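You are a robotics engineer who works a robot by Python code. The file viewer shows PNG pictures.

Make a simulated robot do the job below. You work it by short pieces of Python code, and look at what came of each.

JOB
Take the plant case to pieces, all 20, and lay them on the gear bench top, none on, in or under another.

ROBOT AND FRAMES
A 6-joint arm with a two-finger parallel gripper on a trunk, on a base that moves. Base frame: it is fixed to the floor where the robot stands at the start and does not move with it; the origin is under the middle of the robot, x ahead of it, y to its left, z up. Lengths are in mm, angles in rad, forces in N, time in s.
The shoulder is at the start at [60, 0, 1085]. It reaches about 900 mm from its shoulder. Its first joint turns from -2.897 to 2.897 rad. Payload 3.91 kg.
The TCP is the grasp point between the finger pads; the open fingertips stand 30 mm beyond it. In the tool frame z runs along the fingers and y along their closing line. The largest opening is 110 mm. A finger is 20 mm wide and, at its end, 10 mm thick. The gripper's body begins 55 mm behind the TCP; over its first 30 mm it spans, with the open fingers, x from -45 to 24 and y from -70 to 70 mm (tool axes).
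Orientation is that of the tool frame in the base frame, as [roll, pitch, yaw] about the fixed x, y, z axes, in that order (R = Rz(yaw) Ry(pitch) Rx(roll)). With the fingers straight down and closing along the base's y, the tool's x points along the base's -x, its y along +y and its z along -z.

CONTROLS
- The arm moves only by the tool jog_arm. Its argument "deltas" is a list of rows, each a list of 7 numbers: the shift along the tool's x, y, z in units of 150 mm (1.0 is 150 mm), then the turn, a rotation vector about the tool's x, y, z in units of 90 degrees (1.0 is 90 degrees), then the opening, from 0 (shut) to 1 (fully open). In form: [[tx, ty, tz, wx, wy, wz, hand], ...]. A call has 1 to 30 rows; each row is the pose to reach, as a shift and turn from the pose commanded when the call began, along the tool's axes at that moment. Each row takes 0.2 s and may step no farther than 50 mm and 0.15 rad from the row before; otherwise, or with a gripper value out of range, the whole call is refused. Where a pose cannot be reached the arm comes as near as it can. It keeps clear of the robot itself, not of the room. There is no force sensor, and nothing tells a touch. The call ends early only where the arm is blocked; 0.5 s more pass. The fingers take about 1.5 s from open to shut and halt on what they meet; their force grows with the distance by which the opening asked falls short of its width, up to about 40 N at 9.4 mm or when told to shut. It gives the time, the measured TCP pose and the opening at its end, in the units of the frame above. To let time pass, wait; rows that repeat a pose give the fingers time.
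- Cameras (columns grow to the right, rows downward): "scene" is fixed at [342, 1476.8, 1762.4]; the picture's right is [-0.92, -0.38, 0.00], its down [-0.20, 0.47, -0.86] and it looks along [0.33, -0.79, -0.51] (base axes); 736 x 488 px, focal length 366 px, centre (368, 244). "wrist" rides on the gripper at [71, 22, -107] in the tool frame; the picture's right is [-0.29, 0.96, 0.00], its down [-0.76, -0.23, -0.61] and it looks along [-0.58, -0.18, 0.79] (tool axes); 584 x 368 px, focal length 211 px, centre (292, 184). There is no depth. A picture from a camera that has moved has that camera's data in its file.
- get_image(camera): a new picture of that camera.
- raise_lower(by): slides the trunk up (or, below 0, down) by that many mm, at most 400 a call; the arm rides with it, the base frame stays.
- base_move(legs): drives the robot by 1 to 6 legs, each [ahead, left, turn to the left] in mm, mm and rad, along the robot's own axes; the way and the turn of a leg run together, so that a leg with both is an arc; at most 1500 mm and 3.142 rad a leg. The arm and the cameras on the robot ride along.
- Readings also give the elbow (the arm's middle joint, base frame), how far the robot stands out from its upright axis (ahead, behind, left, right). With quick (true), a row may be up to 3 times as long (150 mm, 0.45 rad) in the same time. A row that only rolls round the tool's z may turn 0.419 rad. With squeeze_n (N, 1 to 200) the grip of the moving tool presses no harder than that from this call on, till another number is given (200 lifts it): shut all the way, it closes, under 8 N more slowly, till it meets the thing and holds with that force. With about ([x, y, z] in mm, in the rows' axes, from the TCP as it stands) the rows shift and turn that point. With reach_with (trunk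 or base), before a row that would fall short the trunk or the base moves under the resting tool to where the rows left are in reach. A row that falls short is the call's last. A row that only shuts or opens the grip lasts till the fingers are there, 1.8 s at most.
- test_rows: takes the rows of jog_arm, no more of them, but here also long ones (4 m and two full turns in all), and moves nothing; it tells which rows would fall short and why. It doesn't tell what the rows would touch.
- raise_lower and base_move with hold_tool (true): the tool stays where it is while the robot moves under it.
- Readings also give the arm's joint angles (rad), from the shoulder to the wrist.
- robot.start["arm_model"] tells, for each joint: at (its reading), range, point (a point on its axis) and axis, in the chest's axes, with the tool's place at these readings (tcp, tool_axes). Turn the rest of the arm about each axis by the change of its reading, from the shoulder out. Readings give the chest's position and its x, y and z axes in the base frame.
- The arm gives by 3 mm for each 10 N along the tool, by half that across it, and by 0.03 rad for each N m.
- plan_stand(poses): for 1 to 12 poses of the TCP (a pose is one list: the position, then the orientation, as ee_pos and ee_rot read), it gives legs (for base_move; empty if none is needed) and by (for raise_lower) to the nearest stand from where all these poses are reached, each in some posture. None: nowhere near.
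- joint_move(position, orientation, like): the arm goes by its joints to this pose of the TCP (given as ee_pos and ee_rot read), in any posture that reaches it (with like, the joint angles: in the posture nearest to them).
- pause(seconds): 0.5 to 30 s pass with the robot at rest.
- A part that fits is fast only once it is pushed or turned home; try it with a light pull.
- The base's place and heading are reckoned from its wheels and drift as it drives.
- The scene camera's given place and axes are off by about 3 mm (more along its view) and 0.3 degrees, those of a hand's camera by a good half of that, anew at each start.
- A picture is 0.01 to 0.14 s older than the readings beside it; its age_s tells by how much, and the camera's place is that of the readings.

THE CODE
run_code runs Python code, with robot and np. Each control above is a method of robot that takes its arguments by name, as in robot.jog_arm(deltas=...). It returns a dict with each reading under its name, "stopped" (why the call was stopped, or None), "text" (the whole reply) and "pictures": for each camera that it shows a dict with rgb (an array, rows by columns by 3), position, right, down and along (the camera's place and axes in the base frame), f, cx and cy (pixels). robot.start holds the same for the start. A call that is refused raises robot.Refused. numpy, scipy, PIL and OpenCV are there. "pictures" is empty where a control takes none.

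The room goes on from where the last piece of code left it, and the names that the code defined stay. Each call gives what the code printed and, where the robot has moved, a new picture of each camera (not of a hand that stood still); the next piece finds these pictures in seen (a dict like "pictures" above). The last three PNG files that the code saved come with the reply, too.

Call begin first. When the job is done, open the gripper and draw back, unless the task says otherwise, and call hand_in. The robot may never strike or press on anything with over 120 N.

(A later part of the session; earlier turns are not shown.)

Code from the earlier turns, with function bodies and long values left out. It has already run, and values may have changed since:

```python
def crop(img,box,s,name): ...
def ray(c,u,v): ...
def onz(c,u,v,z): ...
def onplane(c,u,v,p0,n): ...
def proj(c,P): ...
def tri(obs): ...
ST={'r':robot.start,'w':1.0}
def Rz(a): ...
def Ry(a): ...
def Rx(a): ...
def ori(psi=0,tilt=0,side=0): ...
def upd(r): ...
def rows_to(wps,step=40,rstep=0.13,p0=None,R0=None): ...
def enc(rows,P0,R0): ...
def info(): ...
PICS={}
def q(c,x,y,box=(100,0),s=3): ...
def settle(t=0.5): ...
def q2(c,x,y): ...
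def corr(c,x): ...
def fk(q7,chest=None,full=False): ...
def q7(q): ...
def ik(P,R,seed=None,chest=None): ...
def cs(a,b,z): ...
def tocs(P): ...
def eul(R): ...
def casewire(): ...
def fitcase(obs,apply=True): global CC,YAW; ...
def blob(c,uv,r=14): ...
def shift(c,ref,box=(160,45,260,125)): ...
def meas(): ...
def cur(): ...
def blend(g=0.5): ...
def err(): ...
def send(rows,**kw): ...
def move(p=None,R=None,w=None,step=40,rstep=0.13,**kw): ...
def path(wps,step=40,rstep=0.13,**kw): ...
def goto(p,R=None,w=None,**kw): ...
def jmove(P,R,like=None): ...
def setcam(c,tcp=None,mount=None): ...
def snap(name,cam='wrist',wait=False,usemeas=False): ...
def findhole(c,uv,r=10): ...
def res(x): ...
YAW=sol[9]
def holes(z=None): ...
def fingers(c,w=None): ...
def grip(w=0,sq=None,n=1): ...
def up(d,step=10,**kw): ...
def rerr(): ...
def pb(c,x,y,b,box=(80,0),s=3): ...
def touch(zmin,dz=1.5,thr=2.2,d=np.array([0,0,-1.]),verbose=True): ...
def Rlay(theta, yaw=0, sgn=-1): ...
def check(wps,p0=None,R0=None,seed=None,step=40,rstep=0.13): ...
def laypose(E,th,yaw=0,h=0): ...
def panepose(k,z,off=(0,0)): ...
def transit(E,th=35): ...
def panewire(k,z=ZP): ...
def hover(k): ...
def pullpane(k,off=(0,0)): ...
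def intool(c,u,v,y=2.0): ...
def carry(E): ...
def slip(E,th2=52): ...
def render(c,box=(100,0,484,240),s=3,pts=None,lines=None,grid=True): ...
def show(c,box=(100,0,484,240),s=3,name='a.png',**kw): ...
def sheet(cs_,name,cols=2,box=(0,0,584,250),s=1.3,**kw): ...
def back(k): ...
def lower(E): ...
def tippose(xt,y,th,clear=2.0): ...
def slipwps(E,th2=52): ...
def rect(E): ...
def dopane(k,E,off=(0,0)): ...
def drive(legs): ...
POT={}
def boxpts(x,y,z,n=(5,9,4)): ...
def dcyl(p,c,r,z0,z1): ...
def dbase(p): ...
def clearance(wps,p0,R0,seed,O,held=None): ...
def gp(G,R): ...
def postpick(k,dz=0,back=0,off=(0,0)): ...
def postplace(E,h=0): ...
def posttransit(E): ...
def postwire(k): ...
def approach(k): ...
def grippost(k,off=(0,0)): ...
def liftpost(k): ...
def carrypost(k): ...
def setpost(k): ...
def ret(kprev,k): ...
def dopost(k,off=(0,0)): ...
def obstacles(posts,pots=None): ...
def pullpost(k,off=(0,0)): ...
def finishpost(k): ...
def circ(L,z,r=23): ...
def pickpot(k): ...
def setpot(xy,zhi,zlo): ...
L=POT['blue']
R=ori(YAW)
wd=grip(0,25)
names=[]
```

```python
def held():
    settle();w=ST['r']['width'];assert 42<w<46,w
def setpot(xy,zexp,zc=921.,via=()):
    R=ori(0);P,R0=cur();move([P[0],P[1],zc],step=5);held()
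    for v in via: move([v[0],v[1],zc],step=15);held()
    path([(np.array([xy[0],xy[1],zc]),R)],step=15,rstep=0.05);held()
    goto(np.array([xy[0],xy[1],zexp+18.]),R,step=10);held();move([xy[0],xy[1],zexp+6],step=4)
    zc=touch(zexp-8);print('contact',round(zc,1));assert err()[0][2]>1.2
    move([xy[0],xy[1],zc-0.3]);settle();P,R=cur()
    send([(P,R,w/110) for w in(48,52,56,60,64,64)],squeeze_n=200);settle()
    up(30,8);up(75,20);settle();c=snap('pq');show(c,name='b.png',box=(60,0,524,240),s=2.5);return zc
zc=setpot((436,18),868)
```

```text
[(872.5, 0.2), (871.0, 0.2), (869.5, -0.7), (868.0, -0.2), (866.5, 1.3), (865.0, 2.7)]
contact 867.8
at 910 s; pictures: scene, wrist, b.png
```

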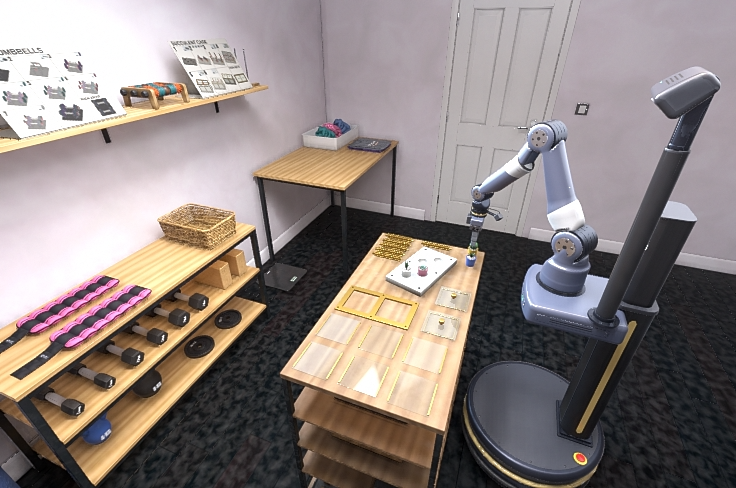

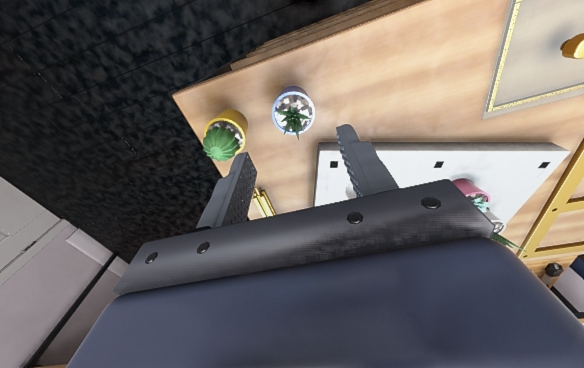

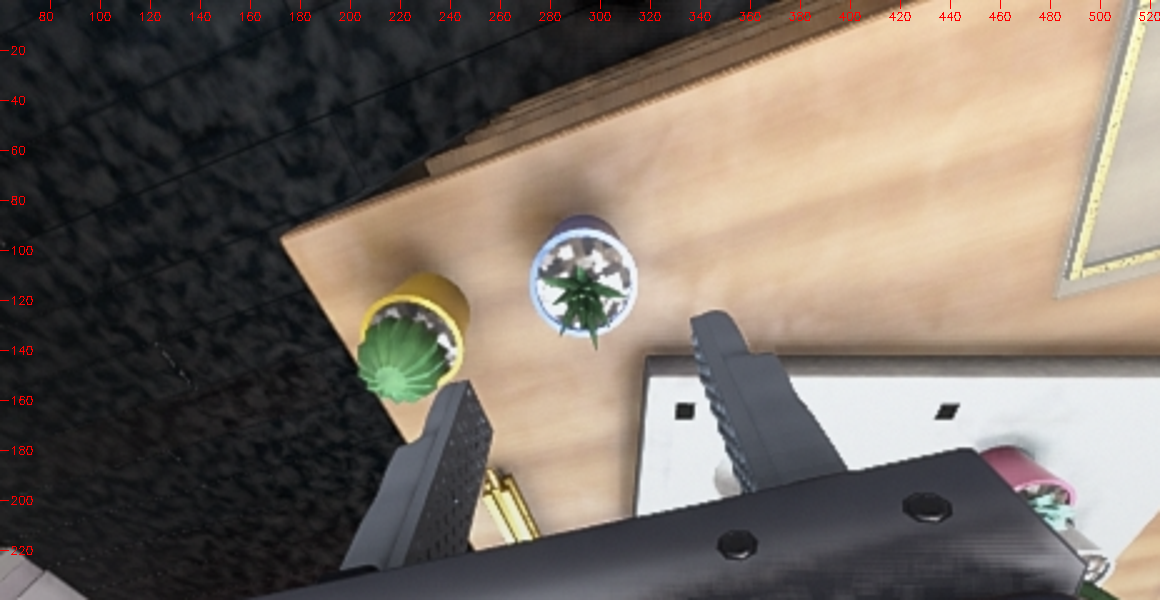

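```python
def pickpot(k):
    L=POT[k];R=ori(YAW)
    move(cs(L[0],L[1],980),R,66,squeeze_n=200);goto(cs(L[0],L[1],955),R,66,step=20);snap('h')
    move(cs(L[0],L[1],885),step=10);settle();print('in',rerr());assert abs(err()[0][2])<3
    wd=grip(0,25);settle(1.0);print('grip',wd,ST['r']['width'],rerr());snap('g0');names=['h','g0']
    for i,d in enumerate((3,5,8,10)):
        up(d,1.5);held();print(round(cur()[0][2],1),rerr(),ST['r']['width']);snap('u%d'%i);names.append('u%d'%i)
        assert err()[0][2]>-5.5
    sheet([PICS[n] for n in names],'a.png',cols=3,box=(220,70,370,220),s=3,lines=[circ(L,875)])
pickpot('pink')
```

```text
in ([-0.5, 1.3, -1.7], [-0.09, -0.09, -0.13])
grip 43.4 43.4 ([-0.5, 1.2, -1.8], [-0.28, 0.27, -0.07])
888.0 ([0.6, 0.3, -1.1], [-0.28, 0.27, -0.07]) 43.4
893.0 ([0.6, 0.5, -2.2], [-0.3, 0.21, 0.05]) 43.4
901.0 ([0.5, -1.5, -0.1], [-0.28, 0.27, -0.18]) 43.4
911.0 ([0.5, -1.2, -1.4], [-0.26, 0.32, -0.07]) 43.4
at 927 s; pictures: scene, wrist, a.png
```

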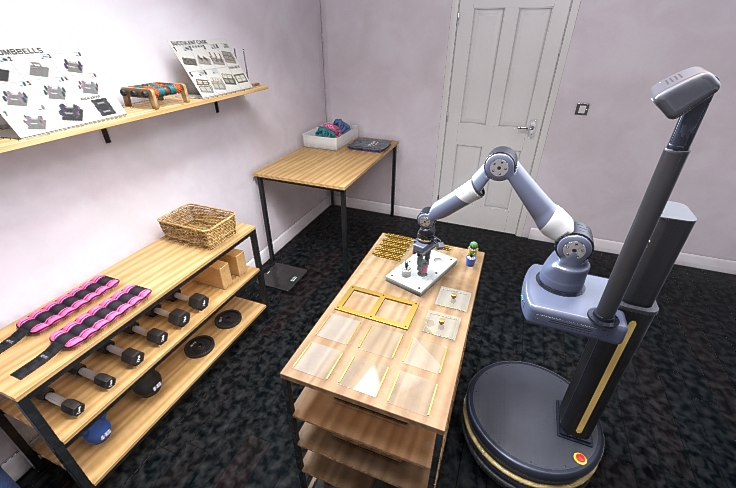

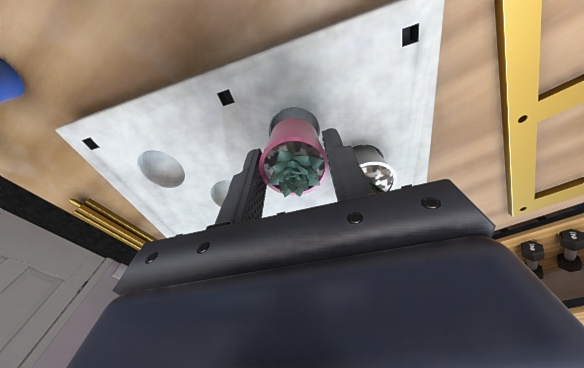

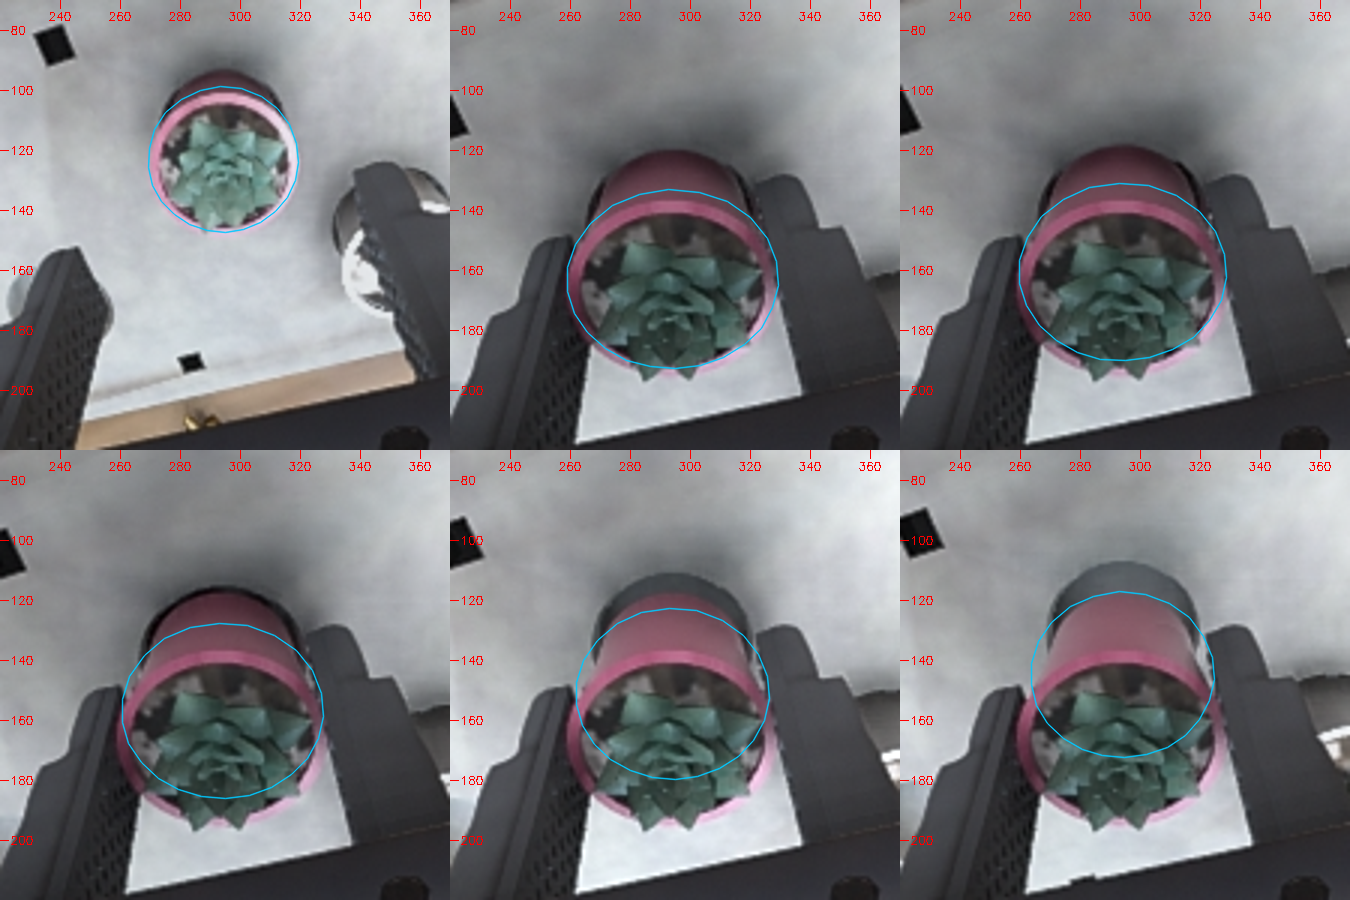

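```python
zc=setpot((442,98),868)
pickpot('white')
```

```text
[(872.5, -1.1), (871.0, 0.5), (869.5, -1.6), (868.0, -0.0), (866.5, 1.5), (865.0, 2.9)]
contact 868.0
in ([0.5, 0.2, -0.5], [0.25, 0.22, -0.04])
grip 43.8 43.8 ([-0.5, -0.2, -1.8], [0.21, 0.29, 0.19])
888.0 ([-1.9, 1.5, -1.1], [0.1, 0.33, 0.19]) 43.8
893.0 ([0.0, 0.5, -0.2], [0.1, 0.33, 0.19]) 43.8
901.0 ([-0.6, 0.4, -1.1], [0.1, 0.33, 0.19]) 43.8
911.0 ([-0.9, -0.2, -0.5], [0.1, 0.33, 0.19]) 43.8
at 966 s; pictures: scene, wrist, b.png, a.png
```

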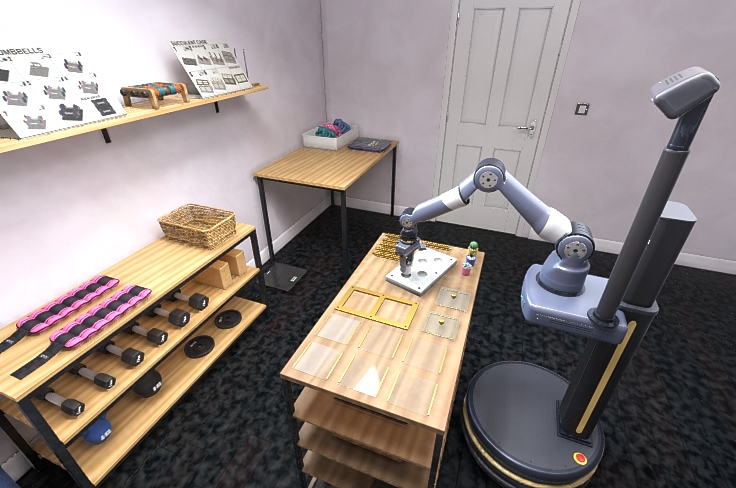

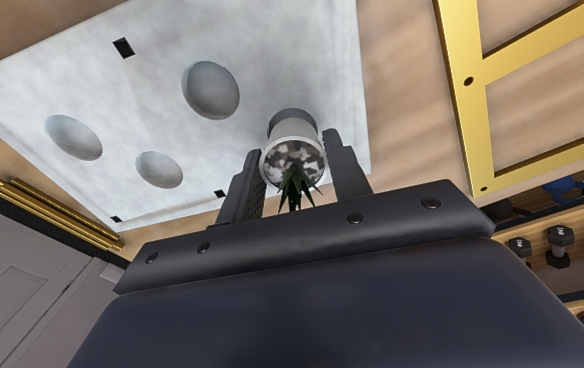

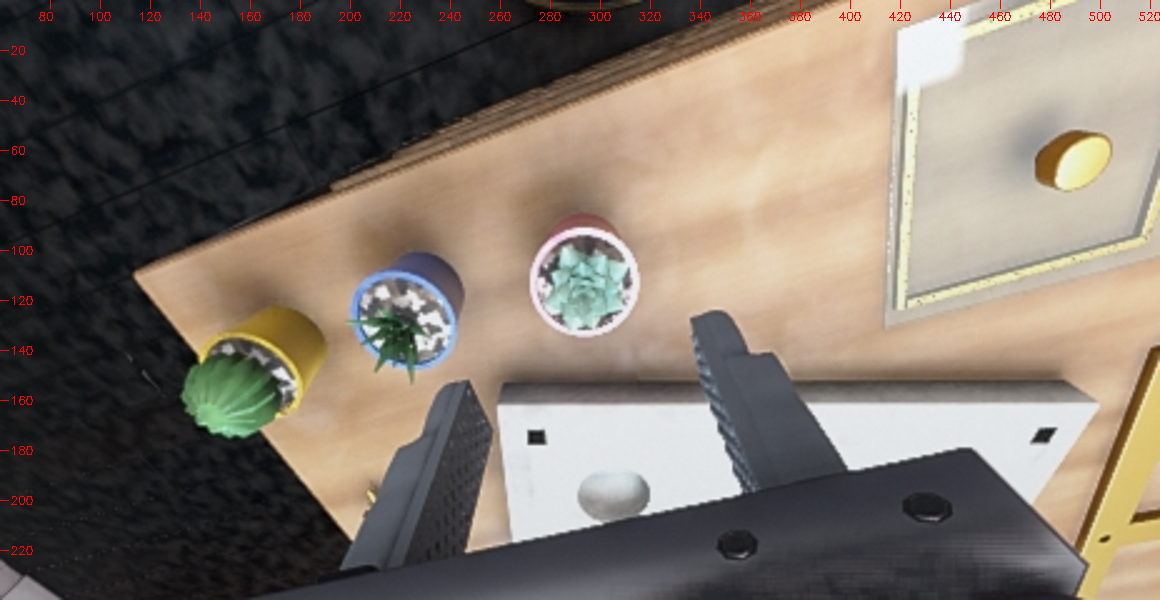

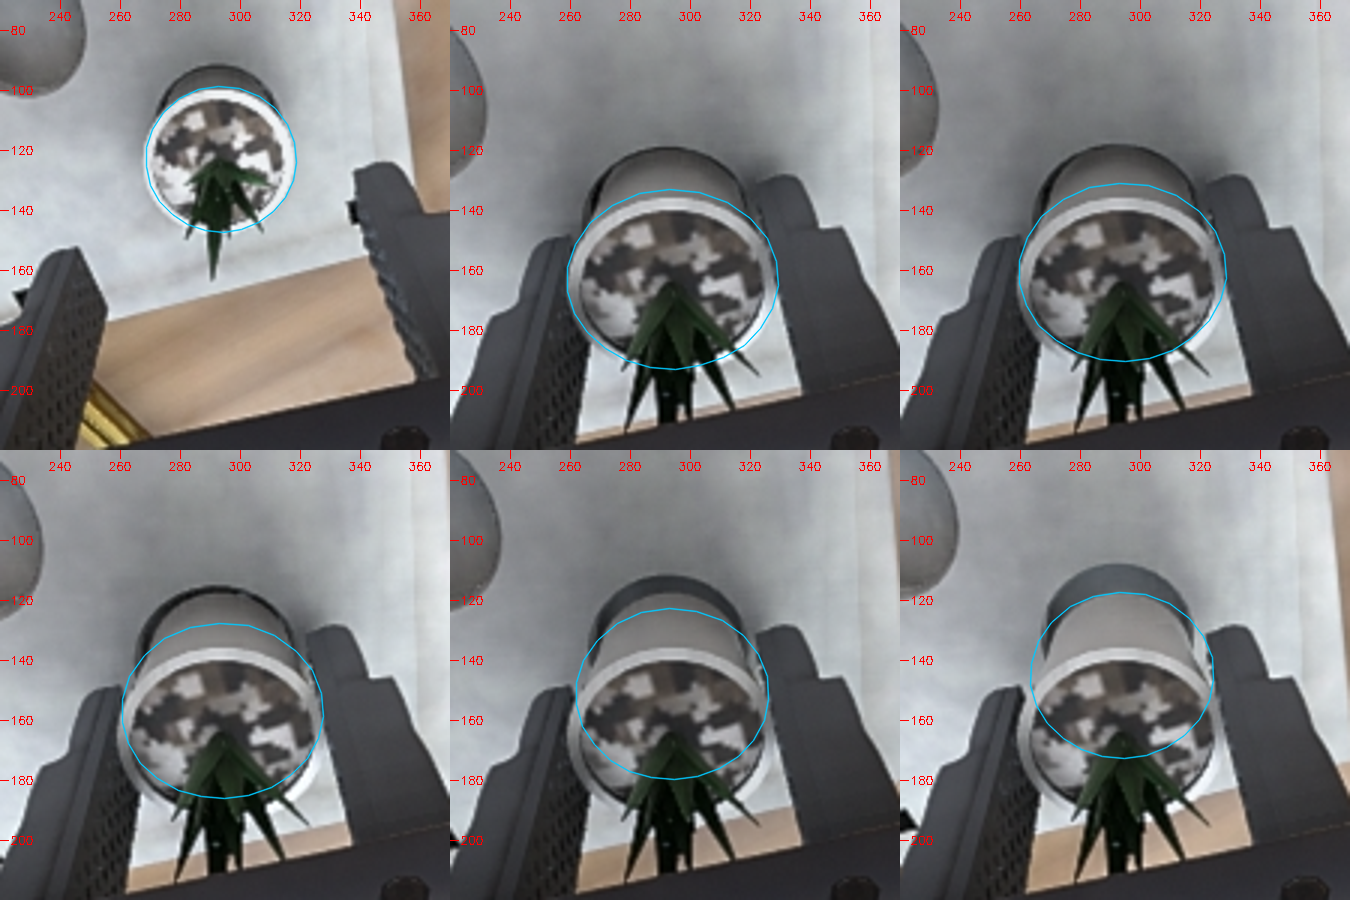

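```python
zc=setpot((455,175),868)
move([520,170,1080],ori(0),110)
goto(np.array([560,130,1200.]),ori(0),110);c=snap('z1');show(c,name='a.png',box=(40,0,560,250),s=2.5,grid=False)
```

```text
[(872.5, 1.0), (871.0, 0.8), (869.5, -0.4), (868.0, 0.5), (866.5, 1.9), (865.0, 3.4)]
contact 867.8
at 993 s; pictures: scene, wrist, b.png, a.png
```

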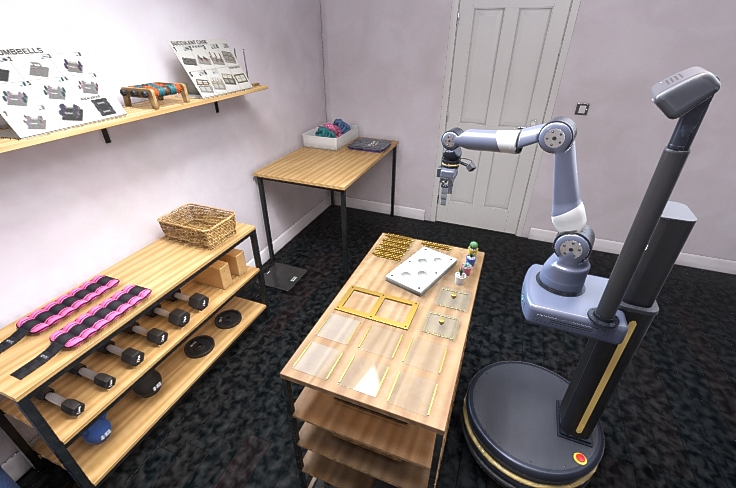

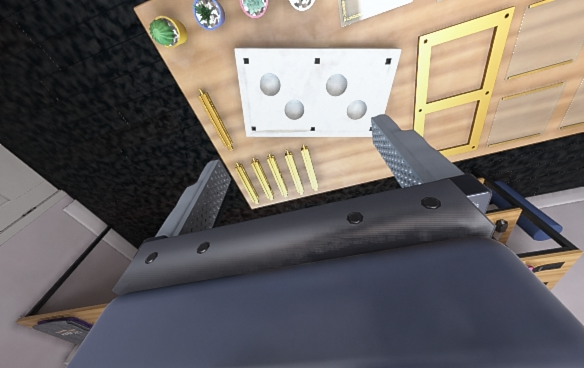

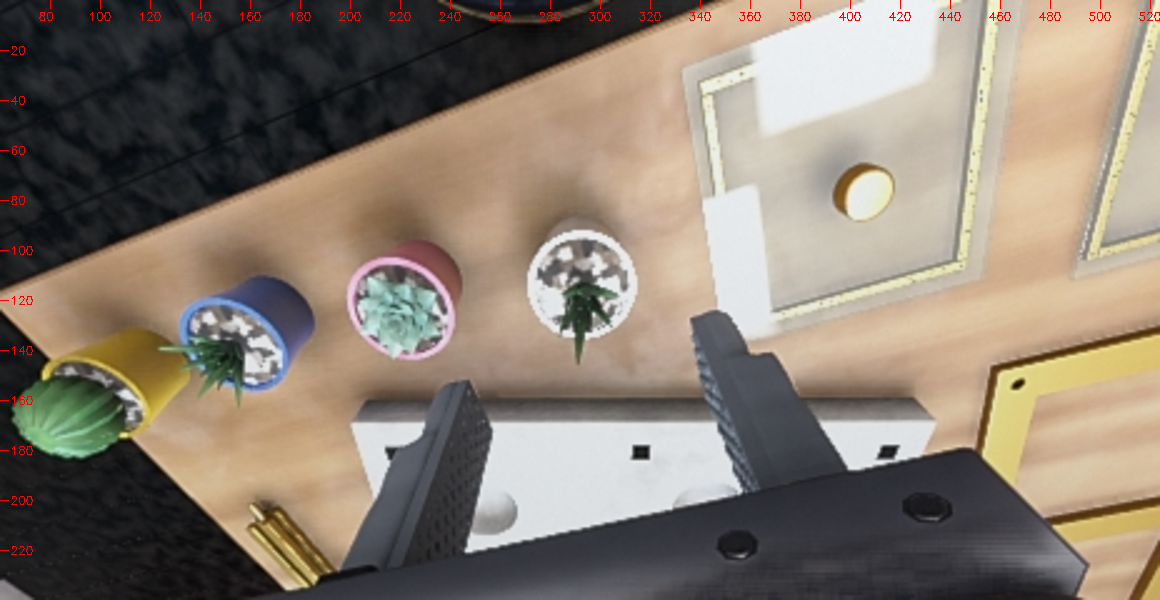

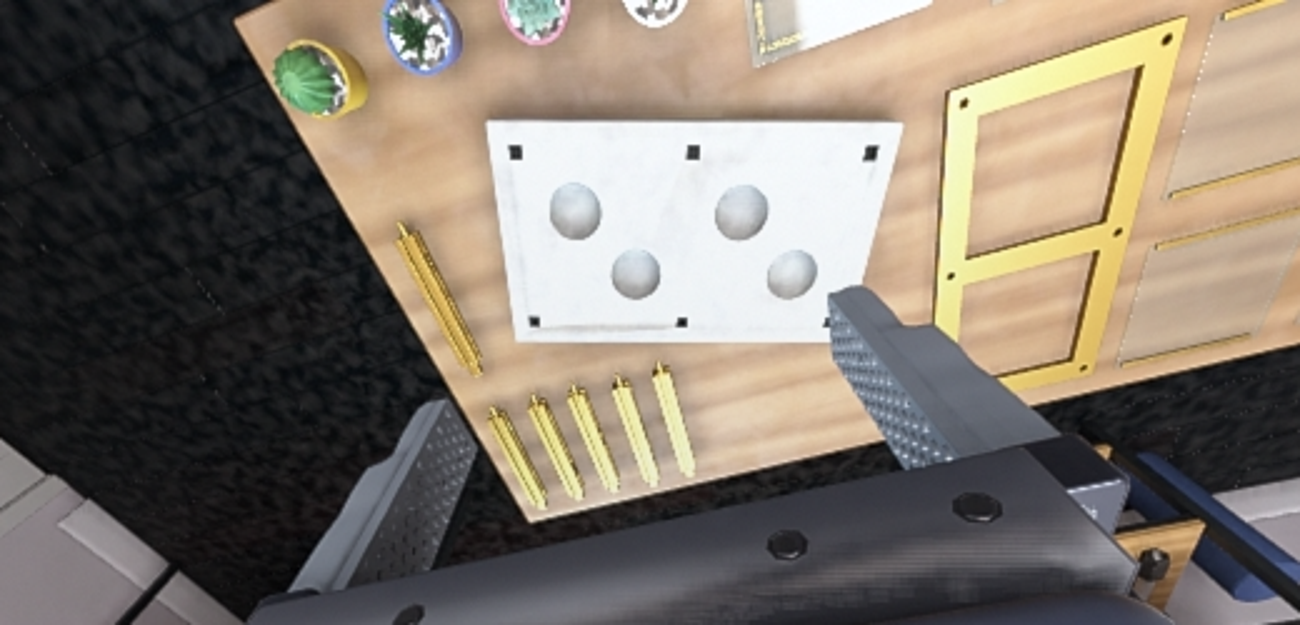

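```python
goto(cs(40,-60,960),ori(0),110);c=snap('z2');show(c,name='a.png',box=(60,0,524,240),s=2.5,grid=False)
move([560,300,1080],ori(30))
goto(np.array([560,600,1075.]),ori(35,-12),110);c=snap('z3');show(c,name='b.png',box=(0,0,584,260),s=2.2,grid=False)
move([470,300,1180],ori(0));settle()
s=snap('s',cam='scene');show(s,box=(270,220,500,440),s=5,name='c.png',grid=False)
```

```text
at 1006 s; pictures: scene, wrist, a.png, b.png, c.png
```

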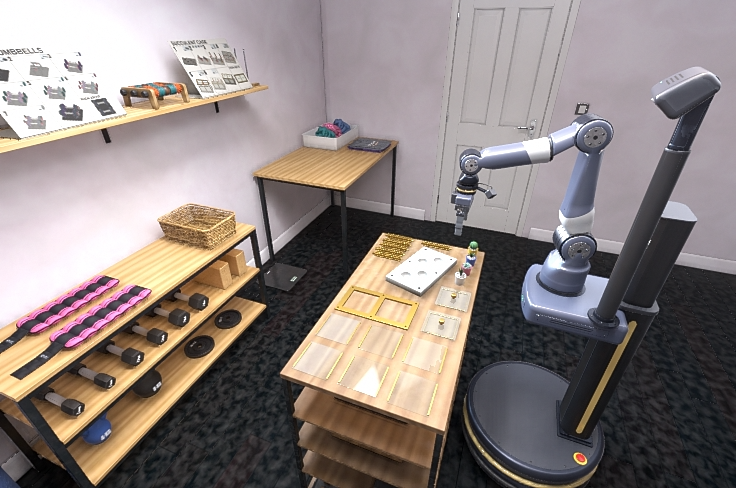

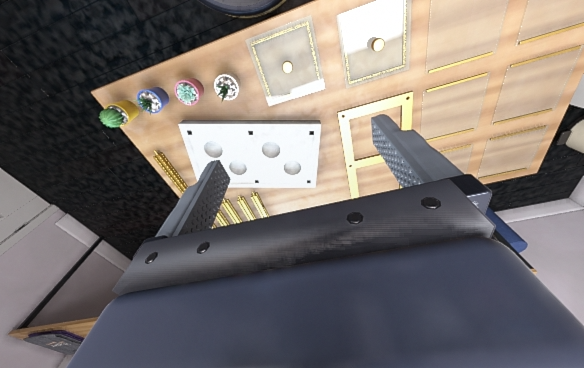

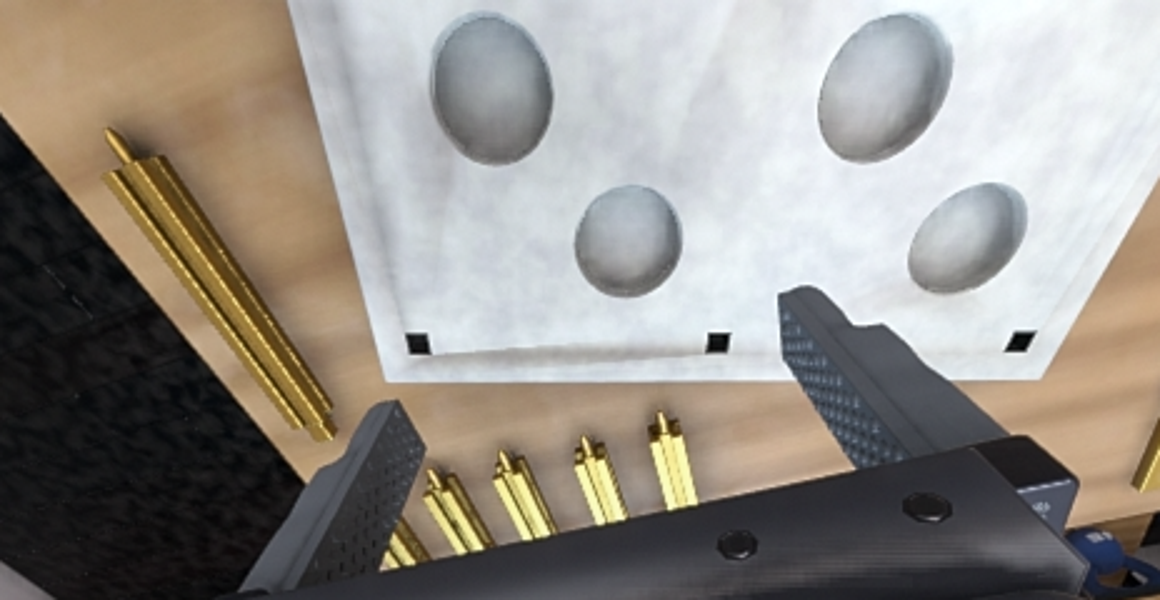

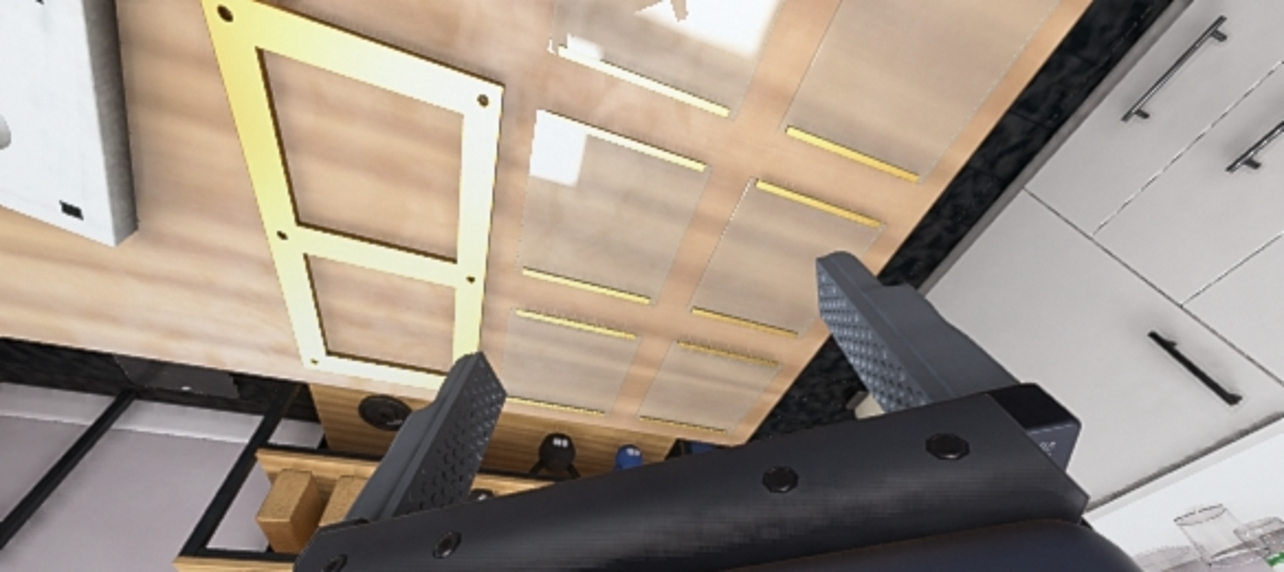

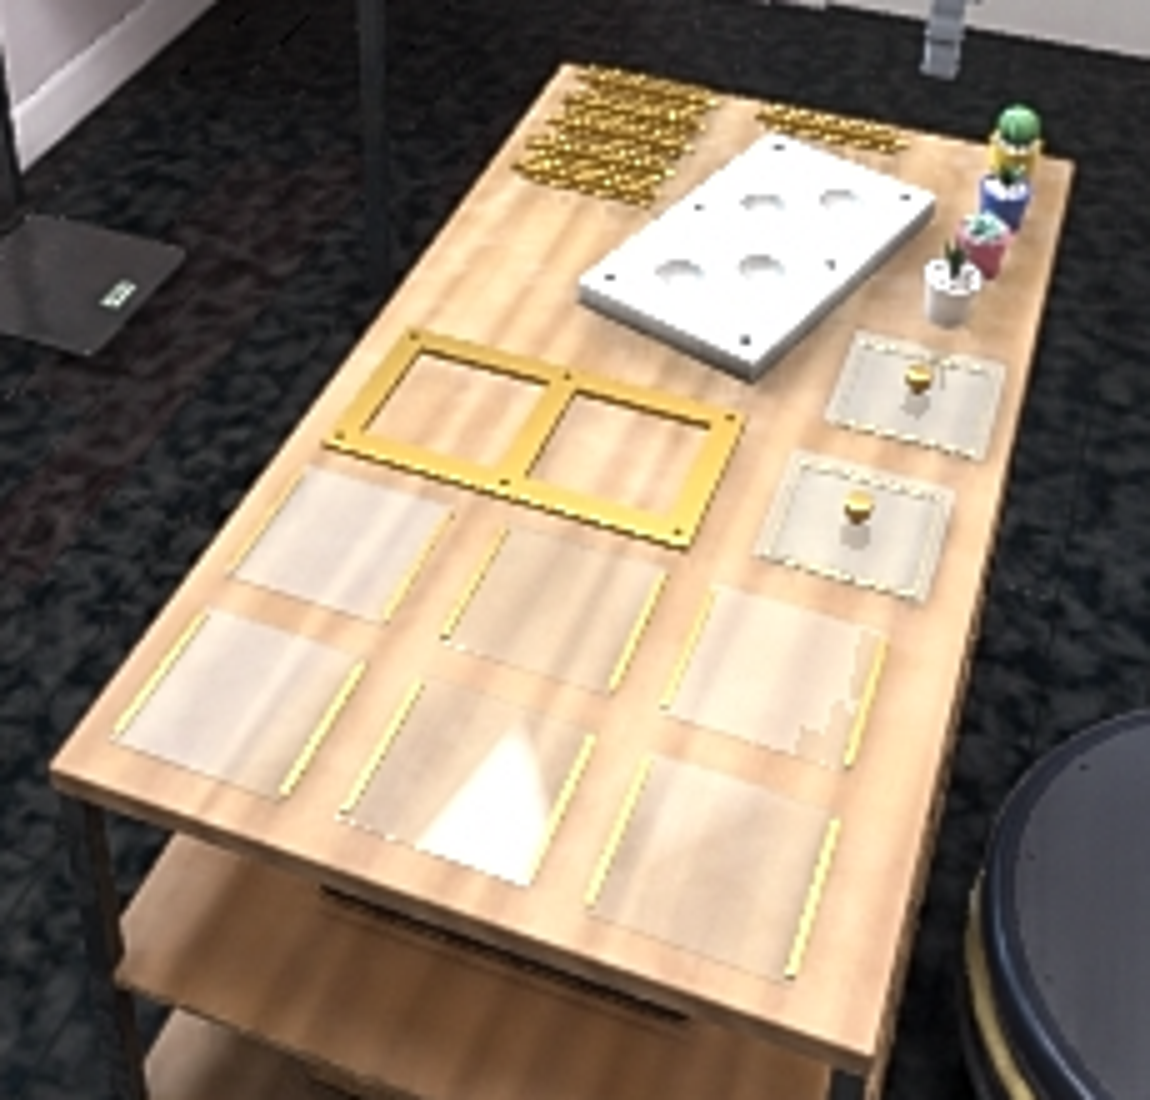

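Request:
hand_in()

```text
Handed in.
```

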